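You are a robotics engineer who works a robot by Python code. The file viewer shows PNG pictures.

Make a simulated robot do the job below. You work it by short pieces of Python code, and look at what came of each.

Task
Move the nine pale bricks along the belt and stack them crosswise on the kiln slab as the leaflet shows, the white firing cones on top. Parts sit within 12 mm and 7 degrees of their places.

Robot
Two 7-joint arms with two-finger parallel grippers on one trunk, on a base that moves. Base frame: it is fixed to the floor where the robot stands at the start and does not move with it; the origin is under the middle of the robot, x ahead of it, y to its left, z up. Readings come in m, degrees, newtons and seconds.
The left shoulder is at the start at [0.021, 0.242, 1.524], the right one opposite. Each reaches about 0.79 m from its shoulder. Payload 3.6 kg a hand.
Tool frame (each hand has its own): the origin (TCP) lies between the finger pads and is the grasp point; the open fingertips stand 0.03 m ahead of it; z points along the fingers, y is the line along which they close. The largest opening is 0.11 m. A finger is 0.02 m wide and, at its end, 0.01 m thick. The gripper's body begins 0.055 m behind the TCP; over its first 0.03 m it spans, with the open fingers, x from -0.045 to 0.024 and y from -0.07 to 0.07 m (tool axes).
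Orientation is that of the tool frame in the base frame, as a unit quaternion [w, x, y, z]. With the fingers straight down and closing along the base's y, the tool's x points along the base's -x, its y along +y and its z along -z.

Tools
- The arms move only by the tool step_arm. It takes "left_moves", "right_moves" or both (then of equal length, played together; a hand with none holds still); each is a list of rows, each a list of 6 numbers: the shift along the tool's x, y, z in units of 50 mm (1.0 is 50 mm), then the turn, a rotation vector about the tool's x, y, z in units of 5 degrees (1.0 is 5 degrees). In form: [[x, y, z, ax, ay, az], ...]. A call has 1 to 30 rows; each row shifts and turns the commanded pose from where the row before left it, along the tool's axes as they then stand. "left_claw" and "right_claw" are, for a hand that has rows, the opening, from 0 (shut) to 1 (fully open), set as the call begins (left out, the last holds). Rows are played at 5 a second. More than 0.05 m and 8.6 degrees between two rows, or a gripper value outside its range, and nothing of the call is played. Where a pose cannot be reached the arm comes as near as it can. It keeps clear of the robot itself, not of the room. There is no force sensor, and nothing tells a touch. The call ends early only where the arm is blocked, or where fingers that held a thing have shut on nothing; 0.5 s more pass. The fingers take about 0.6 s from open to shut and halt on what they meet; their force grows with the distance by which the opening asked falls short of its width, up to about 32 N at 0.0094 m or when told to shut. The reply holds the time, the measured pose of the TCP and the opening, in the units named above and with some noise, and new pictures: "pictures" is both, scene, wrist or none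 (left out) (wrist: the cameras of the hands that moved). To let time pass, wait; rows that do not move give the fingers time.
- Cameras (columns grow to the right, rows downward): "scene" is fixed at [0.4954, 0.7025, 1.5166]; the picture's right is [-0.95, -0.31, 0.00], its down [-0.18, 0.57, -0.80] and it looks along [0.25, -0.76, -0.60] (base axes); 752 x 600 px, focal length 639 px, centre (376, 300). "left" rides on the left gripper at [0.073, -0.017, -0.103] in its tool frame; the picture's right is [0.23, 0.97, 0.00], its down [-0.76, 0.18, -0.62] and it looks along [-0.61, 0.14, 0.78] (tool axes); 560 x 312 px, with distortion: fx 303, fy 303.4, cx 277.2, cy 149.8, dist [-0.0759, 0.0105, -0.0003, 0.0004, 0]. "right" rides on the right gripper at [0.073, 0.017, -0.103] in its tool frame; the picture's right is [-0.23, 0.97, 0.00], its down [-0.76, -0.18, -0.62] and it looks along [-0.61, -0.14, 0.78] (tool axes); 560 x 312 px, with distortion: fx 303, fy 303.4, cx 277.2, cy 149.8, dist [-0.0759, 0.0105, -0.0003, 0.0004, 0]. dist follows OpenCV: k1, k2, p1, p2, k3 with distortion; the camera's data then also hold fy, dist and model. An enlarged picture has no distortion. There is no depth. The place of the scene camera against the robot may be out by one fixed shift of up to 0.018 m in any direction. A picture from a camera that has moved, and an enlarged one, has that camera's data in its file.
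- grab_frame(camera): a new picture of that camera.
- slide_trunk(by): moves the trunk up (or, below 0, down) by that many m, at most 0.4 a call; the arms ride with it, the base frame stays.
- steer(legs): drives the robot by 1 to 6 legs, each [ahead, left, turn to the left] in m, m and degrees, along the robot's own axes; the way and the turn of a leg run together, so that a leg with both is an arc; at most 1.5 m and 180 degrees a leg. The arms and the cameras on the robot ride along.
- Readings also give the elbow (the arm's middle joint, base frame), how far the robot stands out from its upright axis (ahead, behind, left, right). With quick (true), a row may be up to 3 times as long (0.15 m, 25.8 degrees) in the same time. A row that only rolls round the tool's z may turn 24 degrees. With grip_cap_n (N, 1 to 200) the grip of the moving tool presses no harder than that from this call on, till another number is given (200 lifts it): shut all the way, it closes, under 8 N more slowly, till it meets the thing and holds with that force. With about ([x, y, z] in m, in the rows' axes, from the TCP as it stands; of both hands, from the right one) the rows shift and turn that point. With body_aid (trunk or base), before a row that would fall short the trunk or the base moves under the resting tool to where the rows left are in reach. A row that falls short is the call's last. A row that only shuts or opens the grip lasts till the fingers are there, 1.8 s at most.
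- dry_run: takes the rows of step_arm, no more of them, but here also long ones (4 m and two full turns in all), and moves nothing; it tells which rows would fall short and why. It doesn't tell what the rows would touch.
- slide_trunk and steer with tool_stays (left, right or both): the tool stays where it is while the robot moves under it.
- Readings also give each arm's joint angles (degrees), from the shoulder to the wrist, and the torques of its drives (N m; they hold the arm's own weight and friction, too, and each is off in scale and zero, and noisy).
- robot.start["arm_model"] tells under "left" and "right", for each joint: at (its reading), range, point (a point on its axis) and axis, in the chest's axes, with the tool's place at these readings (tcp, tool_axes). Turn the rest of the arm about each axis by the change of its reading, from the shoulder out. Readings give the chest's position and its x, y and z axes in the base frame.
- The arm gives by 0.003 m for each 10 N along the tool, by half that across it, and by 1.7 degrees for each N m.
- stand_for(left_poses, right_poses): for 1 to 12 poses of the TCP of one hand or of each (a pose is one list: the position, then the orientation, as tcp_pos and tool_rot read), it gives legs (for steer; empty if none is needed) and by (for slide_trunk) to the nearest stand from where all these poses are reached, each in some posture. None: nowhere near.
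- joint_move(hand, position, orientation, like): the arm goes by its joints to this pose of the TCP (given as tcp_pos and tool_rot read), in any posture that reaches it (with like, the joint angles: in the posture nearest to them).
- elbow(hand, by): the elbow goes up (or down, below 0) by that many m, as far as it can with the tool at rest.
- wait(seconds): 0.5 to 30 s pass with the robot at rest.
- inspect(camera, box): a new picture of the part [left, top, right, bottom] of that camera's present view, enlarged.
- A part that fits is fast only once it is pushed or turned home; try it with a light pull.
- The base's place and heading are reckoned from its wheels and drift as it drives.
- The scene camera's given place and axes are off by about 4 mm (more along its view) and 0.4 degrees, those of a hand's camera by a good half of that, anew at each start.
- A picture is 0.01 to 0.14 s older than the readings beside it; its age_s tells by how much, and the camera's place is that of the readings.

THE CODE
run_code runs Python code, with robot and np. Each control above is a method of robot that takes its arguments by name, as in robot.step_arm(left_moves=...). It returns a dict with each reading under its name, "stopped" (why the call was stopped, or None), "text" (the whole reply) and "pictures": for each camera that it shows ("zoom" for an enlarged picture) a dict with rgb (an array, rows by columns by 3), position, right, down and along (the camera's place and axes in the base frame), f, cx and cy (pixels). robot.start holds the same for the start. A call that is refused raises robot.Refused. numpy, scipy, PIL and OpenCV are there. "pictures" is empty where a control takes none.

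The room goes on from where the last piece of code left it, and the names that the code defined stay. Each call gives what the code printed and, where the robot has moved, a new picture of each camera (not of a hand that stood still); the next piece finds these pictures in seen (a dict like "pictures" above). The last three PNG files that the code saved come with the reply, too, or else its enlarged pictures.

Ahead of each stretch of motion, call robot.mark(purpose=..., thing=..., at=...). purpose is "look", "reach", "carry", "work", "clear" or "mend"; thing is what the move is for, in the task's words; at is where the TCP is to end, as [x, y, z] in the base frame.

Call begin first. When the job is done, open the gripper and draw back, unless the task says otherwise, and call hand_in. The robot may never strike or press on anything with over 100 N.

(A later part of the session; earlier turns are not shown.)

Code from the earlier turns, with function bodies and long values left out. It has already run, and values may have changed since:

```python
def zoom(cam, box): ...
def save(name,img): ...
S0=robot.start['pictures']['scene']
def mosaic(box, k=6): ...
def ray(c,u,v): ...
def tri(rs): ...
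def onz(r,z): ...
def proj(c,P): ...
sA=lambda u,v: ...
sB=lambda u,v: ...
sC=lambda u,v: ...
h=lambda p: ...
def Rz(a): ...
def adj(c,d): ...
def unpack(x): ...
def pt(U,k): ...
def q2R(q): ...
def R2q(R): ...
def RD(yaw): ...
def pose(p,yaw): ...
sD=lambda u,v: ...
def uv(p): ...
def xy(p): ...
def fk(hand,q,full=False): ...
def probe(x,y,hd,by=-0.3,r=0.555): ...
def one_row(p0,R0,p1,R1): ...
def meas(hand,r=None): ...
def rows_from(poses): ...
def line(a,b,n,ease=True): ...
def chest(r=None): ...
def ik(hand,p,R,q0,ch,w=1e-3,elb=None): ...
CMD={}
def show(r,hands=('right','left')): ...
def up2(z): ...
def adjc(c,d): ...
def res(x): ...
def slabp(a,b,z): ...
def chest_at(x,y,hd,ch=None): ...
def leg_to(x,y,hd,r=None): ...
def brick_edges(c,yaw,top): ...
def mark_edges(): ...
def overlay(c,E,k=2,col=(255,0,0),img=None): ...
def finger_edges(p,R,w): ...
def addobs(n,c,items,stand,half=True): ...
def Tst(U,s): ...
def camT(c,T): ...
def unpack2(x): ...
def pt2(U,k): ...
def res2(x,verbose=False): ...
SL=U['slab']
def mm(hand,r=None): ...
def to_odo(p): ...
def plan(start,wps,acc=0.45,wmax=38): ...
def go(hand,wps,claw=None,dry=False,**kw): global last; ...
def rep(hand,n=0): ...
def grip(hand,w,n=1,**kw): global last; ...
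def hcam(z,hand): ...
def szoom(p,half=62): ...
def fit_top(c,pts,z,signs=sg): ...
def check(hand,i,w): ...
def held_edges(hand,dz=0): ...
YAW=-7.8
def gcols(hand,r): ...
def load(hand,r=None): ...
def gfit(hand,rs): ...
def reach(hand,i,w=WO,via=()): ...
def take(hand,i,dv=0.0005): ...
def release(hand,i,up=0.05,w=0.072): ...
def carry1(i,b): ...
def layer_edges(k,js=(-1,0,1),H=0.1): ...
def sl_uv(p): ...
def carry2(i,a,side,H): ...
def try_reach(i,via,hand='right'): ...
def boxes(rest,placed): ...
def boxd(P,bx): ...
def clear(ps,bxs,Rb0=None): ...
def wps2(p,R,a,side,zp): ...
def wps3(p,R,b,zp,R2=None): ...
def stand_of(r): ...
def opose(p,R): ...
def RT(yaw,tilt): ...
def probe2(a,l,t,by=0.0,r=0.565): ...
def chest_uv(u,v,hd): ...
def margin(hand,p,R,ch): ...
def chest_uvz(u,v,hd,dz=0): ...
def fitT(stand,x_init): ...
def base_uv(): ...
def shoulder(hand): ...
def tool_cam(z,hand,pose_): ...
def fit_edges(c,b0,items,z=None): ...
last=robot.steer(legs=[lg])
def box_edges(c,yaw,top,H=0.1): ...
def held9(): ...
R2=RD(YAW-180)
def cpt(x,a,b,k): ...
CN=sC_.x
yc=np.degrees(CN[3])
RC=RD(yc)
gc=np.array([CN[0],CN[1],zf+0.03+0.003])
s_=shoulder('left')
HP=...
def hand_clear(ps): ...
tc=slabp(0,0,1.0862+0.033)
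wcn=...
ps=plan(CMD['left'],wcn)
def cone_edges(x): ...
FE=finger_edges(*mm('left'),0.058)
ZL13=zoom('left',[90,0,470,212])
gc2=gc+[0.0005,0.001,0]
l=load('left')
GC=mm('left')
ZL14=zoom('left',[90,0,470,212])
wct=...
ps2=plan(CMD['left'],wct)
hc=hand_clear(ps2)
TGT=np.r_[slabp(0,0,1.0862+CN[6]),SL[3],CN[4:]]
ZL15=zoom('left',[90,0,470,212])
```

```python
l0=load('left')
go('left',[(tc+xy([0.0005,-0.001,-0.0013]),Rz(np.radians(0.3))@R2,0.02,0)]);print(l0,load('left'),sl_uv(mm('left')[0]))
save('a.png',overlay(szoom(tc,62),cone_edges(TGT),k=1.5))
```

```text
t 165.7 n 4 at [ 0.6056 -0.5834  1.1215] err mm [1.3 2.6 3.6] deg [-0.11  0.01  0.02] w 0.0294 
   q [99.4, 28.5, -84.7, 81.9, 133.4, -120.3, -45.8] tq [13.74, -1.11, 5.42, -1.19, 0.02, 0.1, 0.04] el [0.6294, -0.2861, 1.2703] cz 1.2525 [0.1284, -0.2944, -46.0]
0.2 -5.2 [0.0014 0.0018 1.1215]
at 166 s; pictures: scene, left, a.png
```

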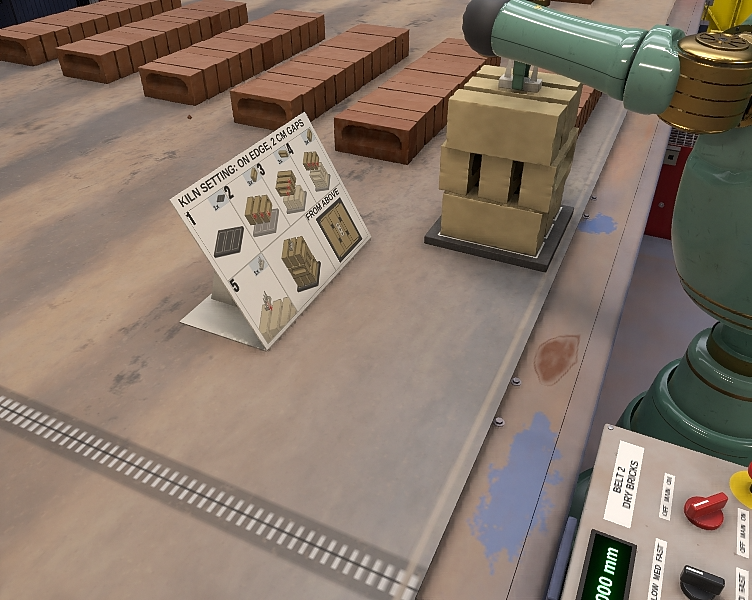

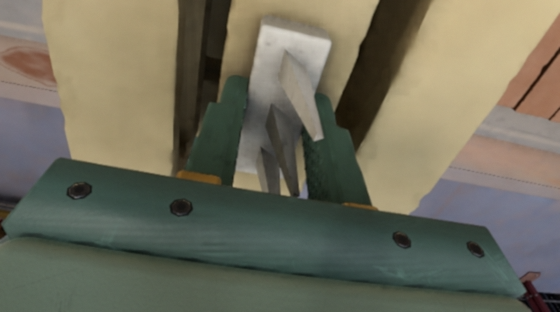

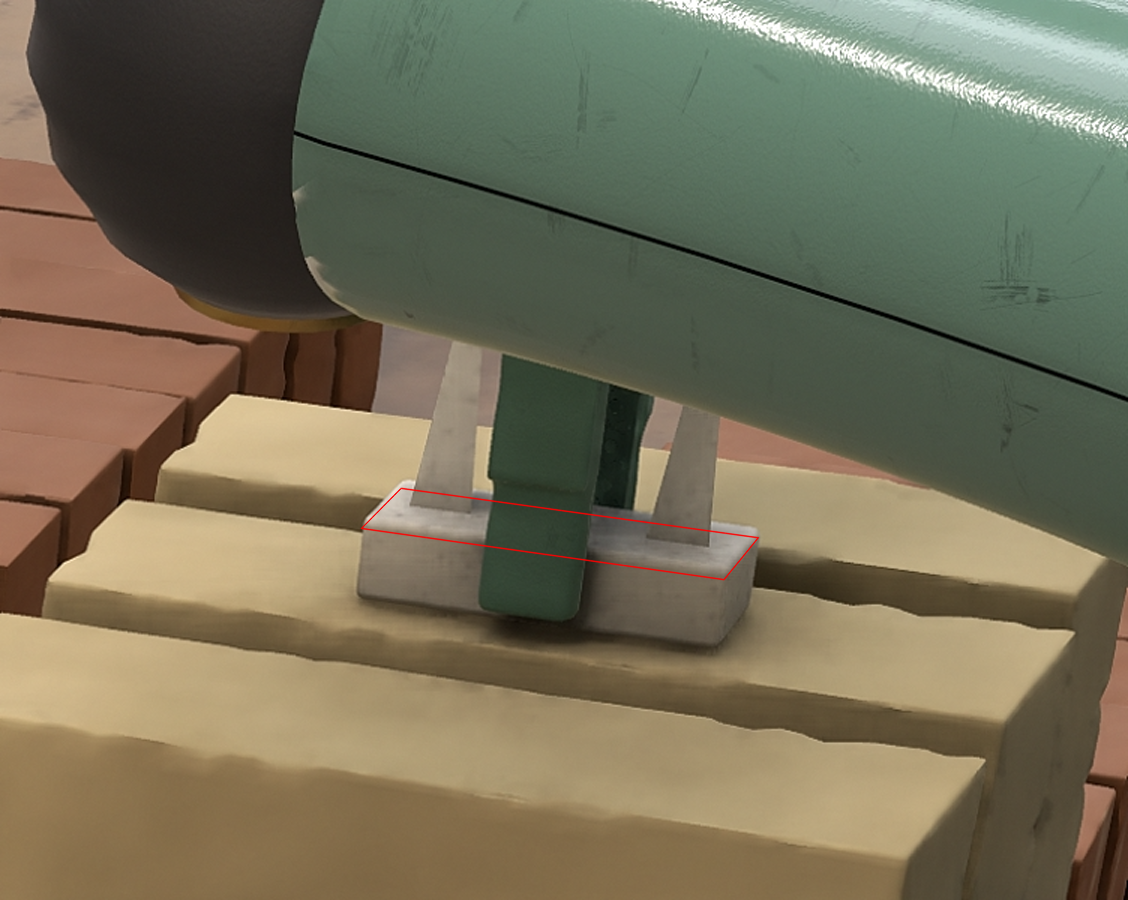

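```python
p,R=CMD['left'];endp=xy([0.72,-0.20,1.21])
wb=[(p+[0,0,0.10],R,0.12,0.02),(endp,RD(YAW-165),0.22,0)]
go('left',wb,dry=True)
robot.mark(purpose='clear',thing='white firing cones',at=to_odo(endp))
grip('left',0.07);assert last['left_width']>0.06
go('left',wb)
ZF=szoom(slabp(0,0,0.96),140);save('a.png',overlay(ZF,cone_edges(TGT)+layer_edges(2),k=2))
ZF2=szoom(tc-[0,0,0.02],80);save('b.png',up2(ZF2))
```

```text
13 every row is in reach
t 166.3 n 0 at [ 0.6048 -0.5842  1.1187] err mm [0.5 1.8 0.8] deg [-0.11  0.01  0.02] w 0.0694 
   q [99.1, 28.5, -84.7, 81.9, 133.1, -120.1, -45.9] tq [16.07, -0.04, 6.54, -1.18, -0.02, 0.04, 0.05] el [0.6311, -0.2873, 1.2696] cz 1.2524 [0.1284, -0.2944, -46.0]
t 169.3 n 13 at [ 0.686  -0.2958  1.2109] err mm [0.4 1.2 0.9] deg [-0.46 -0.02  0.12] w 0.0694 
   q [123.2, 77.0, -93.1, 109.7, 159.8, -142.0, -35.2] tq [8.28, -5.85, 5.88, -2.26, 0.05, -0.14, 0.09] el [0.6153, -0.0235, 1.2969] cz 1.2524 [0.1284, -0.2944, -46.0]
at 169 s; pictures: scene, left, a.png, b.png
```

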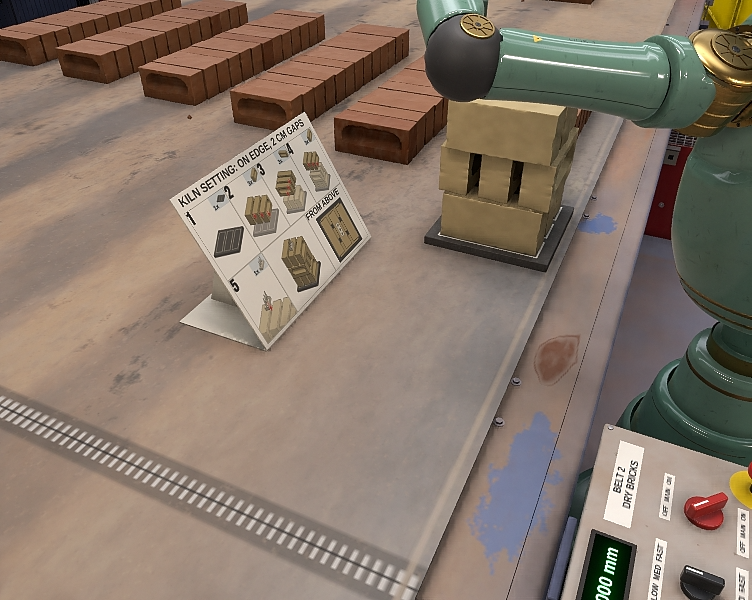

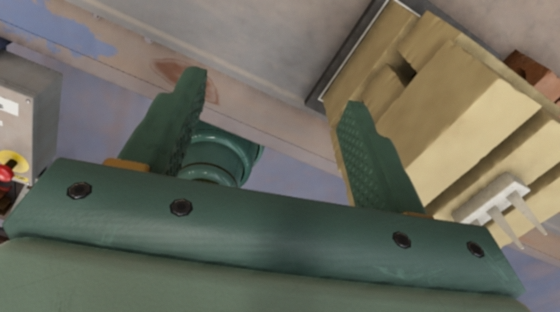

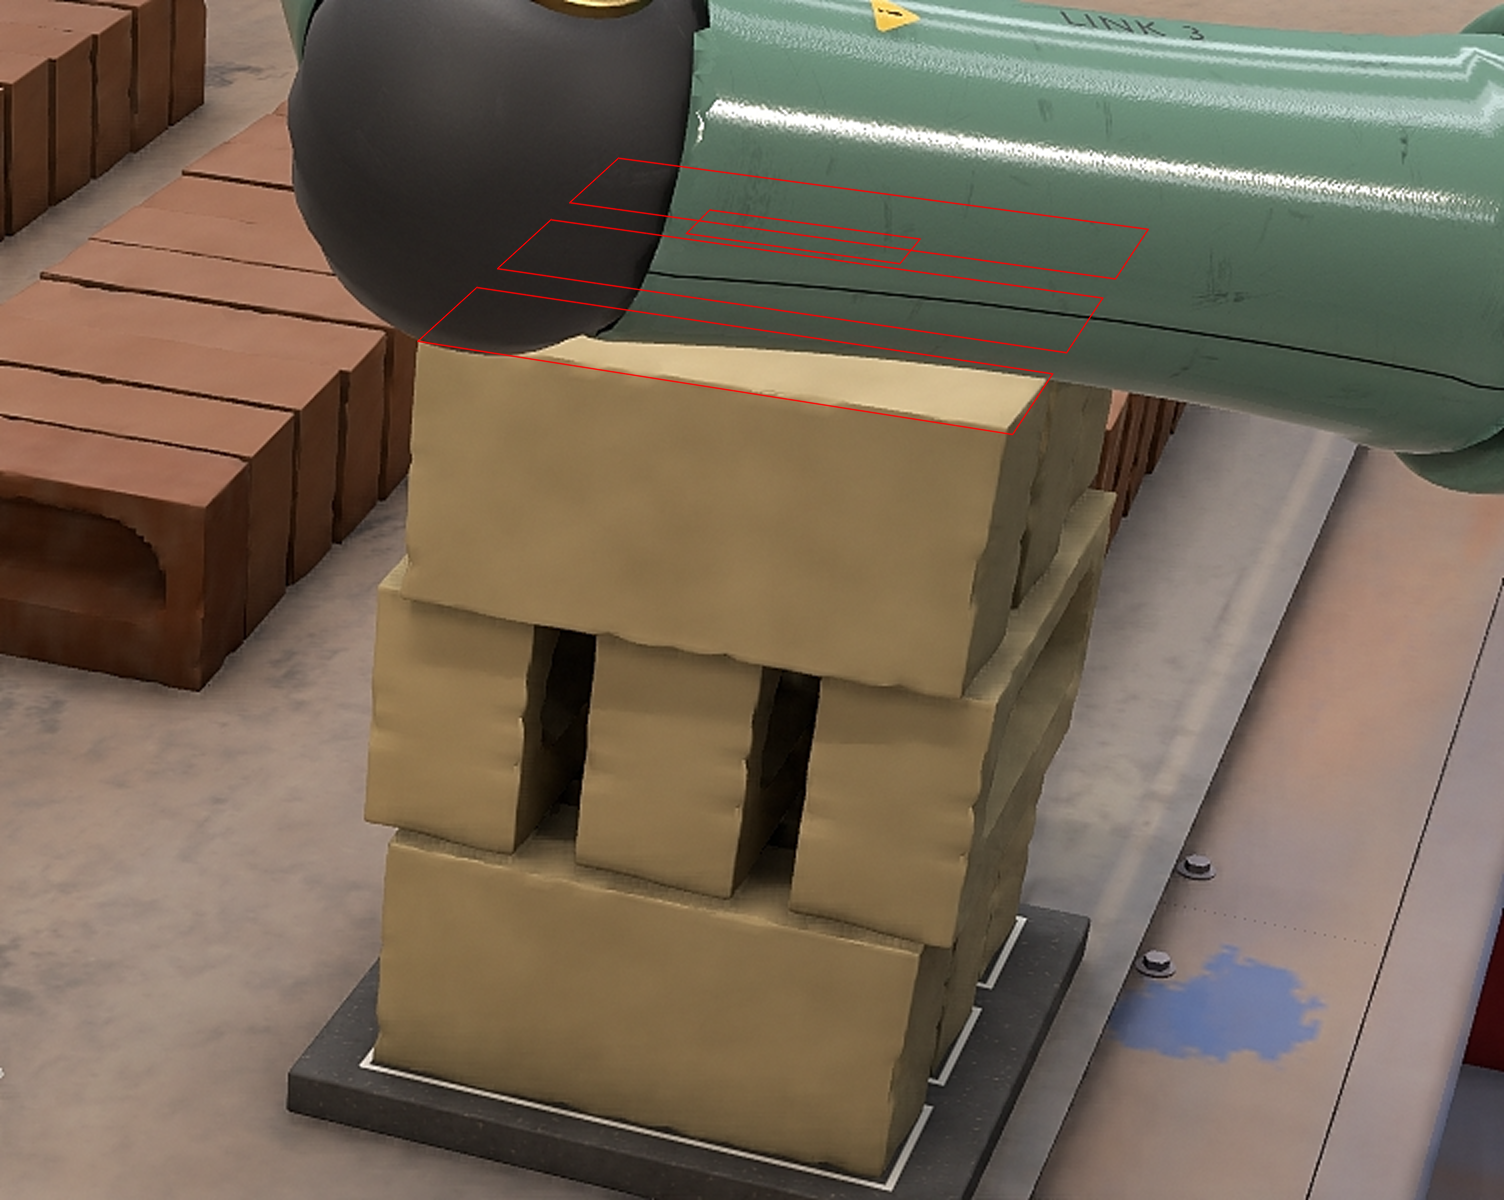

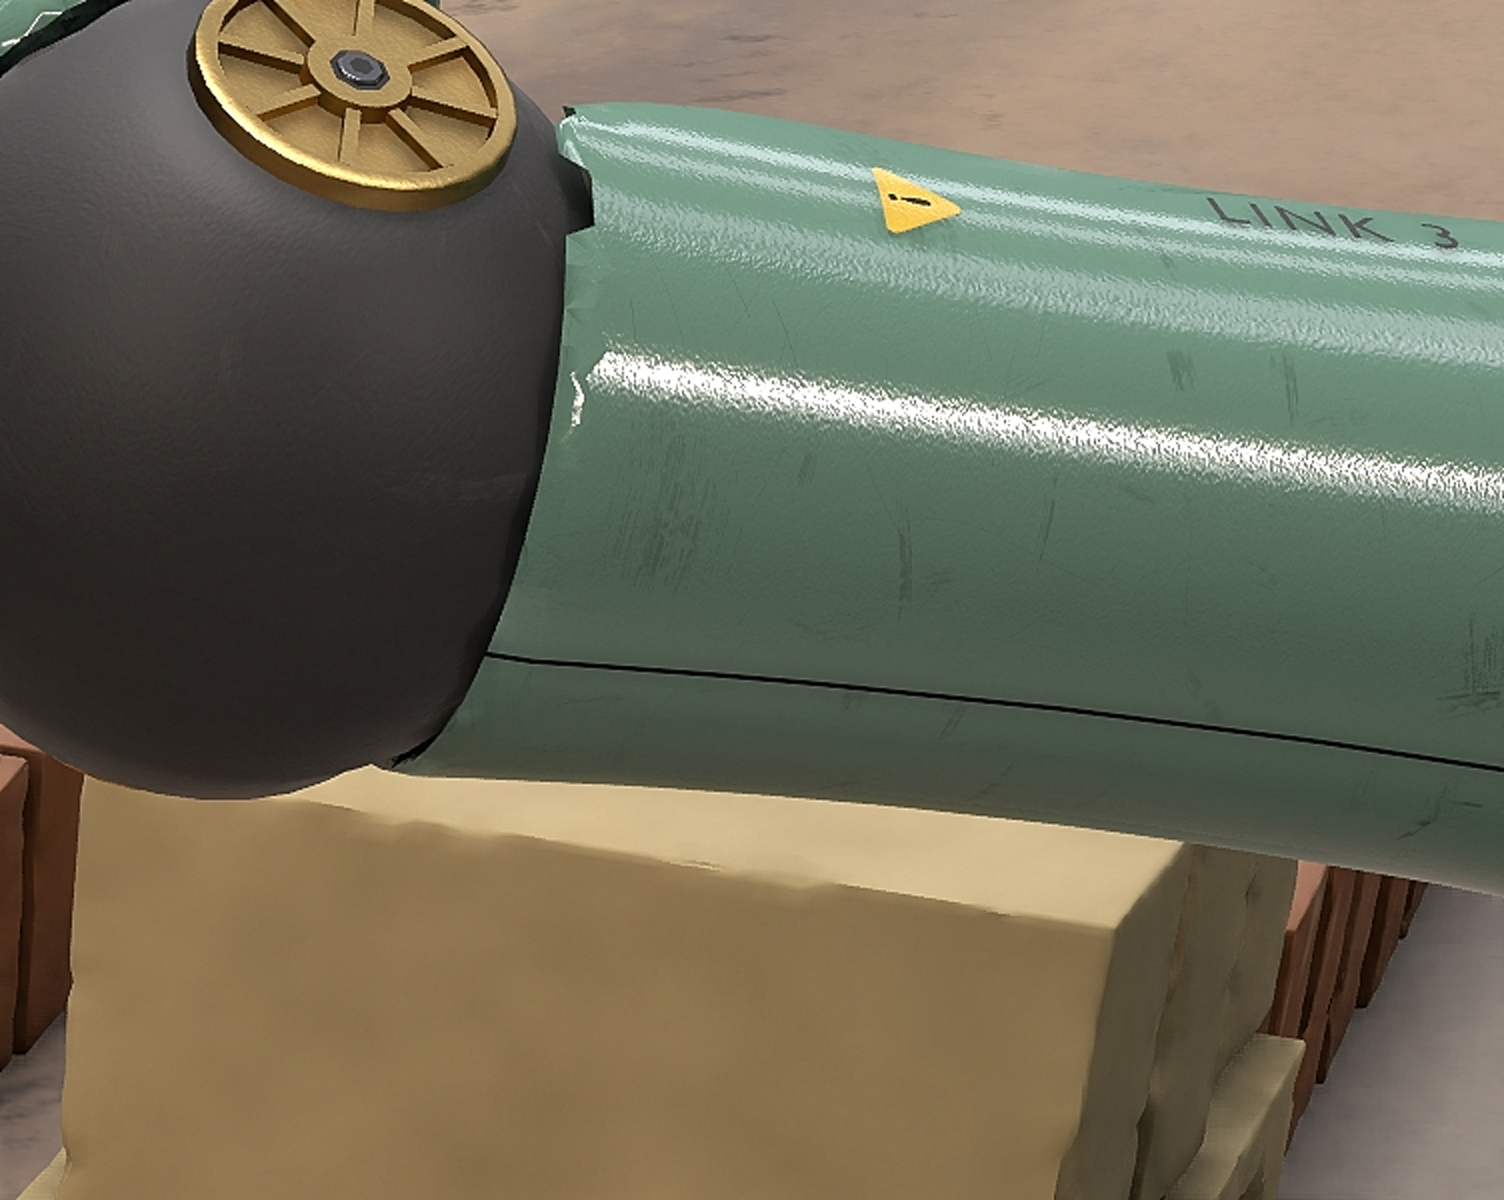

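```python
ZL16=zoom('left',[300,40,560,260]);save('a.png',overlay(tool_cam(ZL16,'left',mm('left')),cone_edges(TGT)+layer_edges(2),k=3))
ZL17=zoom('left',[430,160,560,245]);save('b.png',overlay(tool_cam(ZL17,'left',mm('left')),cone_edges(TGT)+layer_edges(2),k=2))
save('c.png',np.hstack([S0['rgb'][400:,540:],seen['scene']['rgb'][400:,540:]]).repeat(3,0).repeat(3,1))
```

```text
at 169 s; pictures: a.png, b.png, c.png
```

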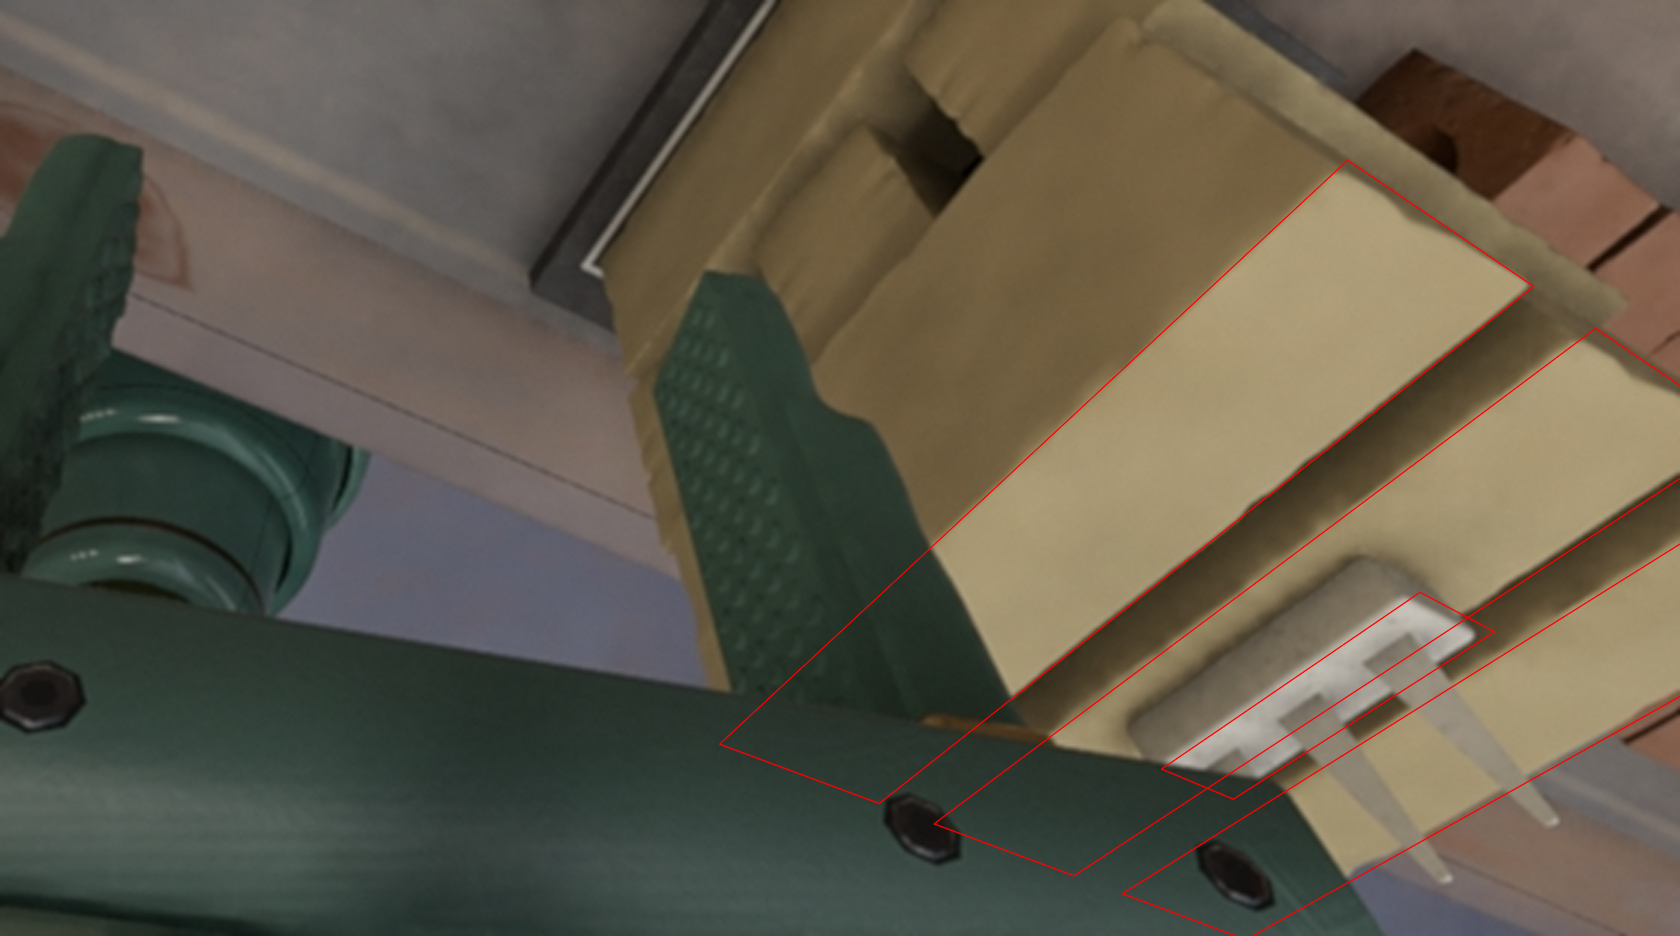

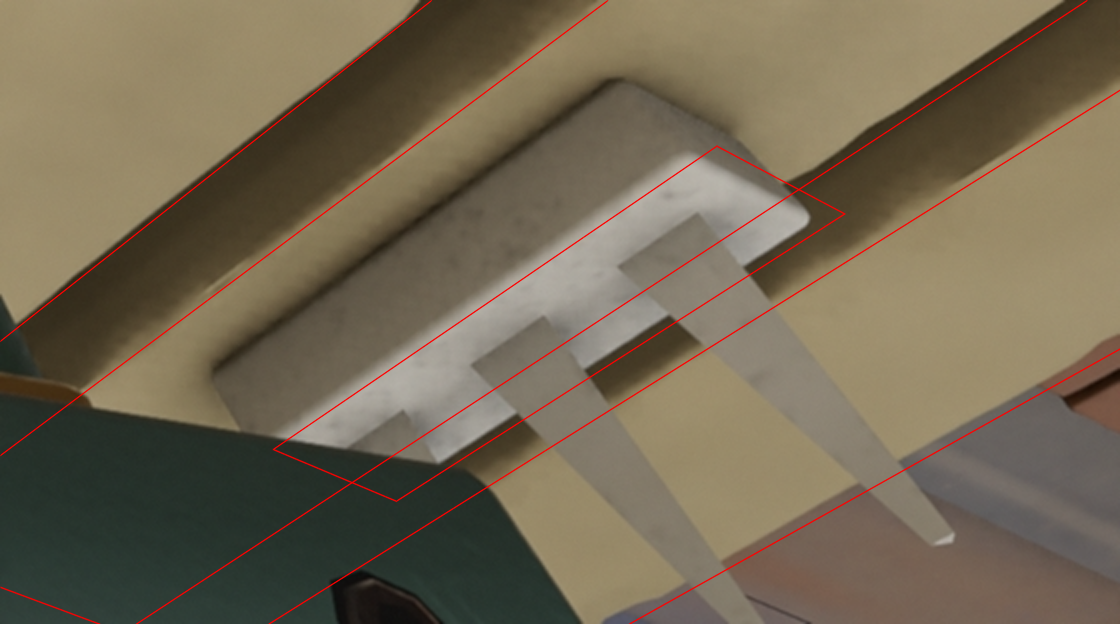

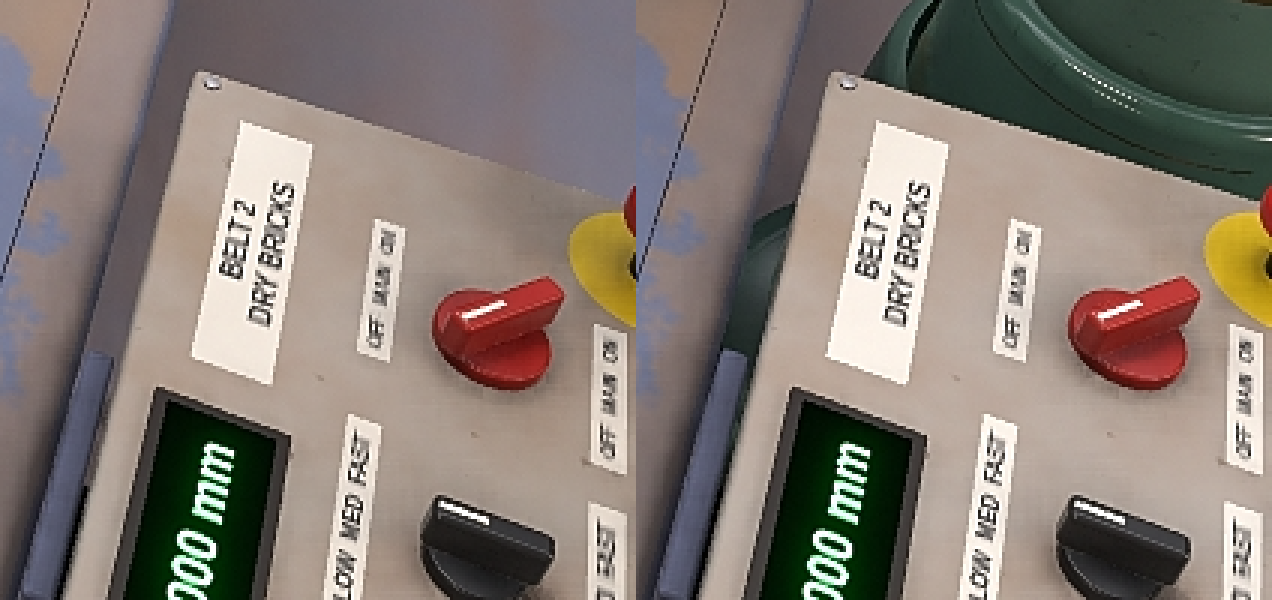

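Request:
hand_in()

```text
Handed in.
```

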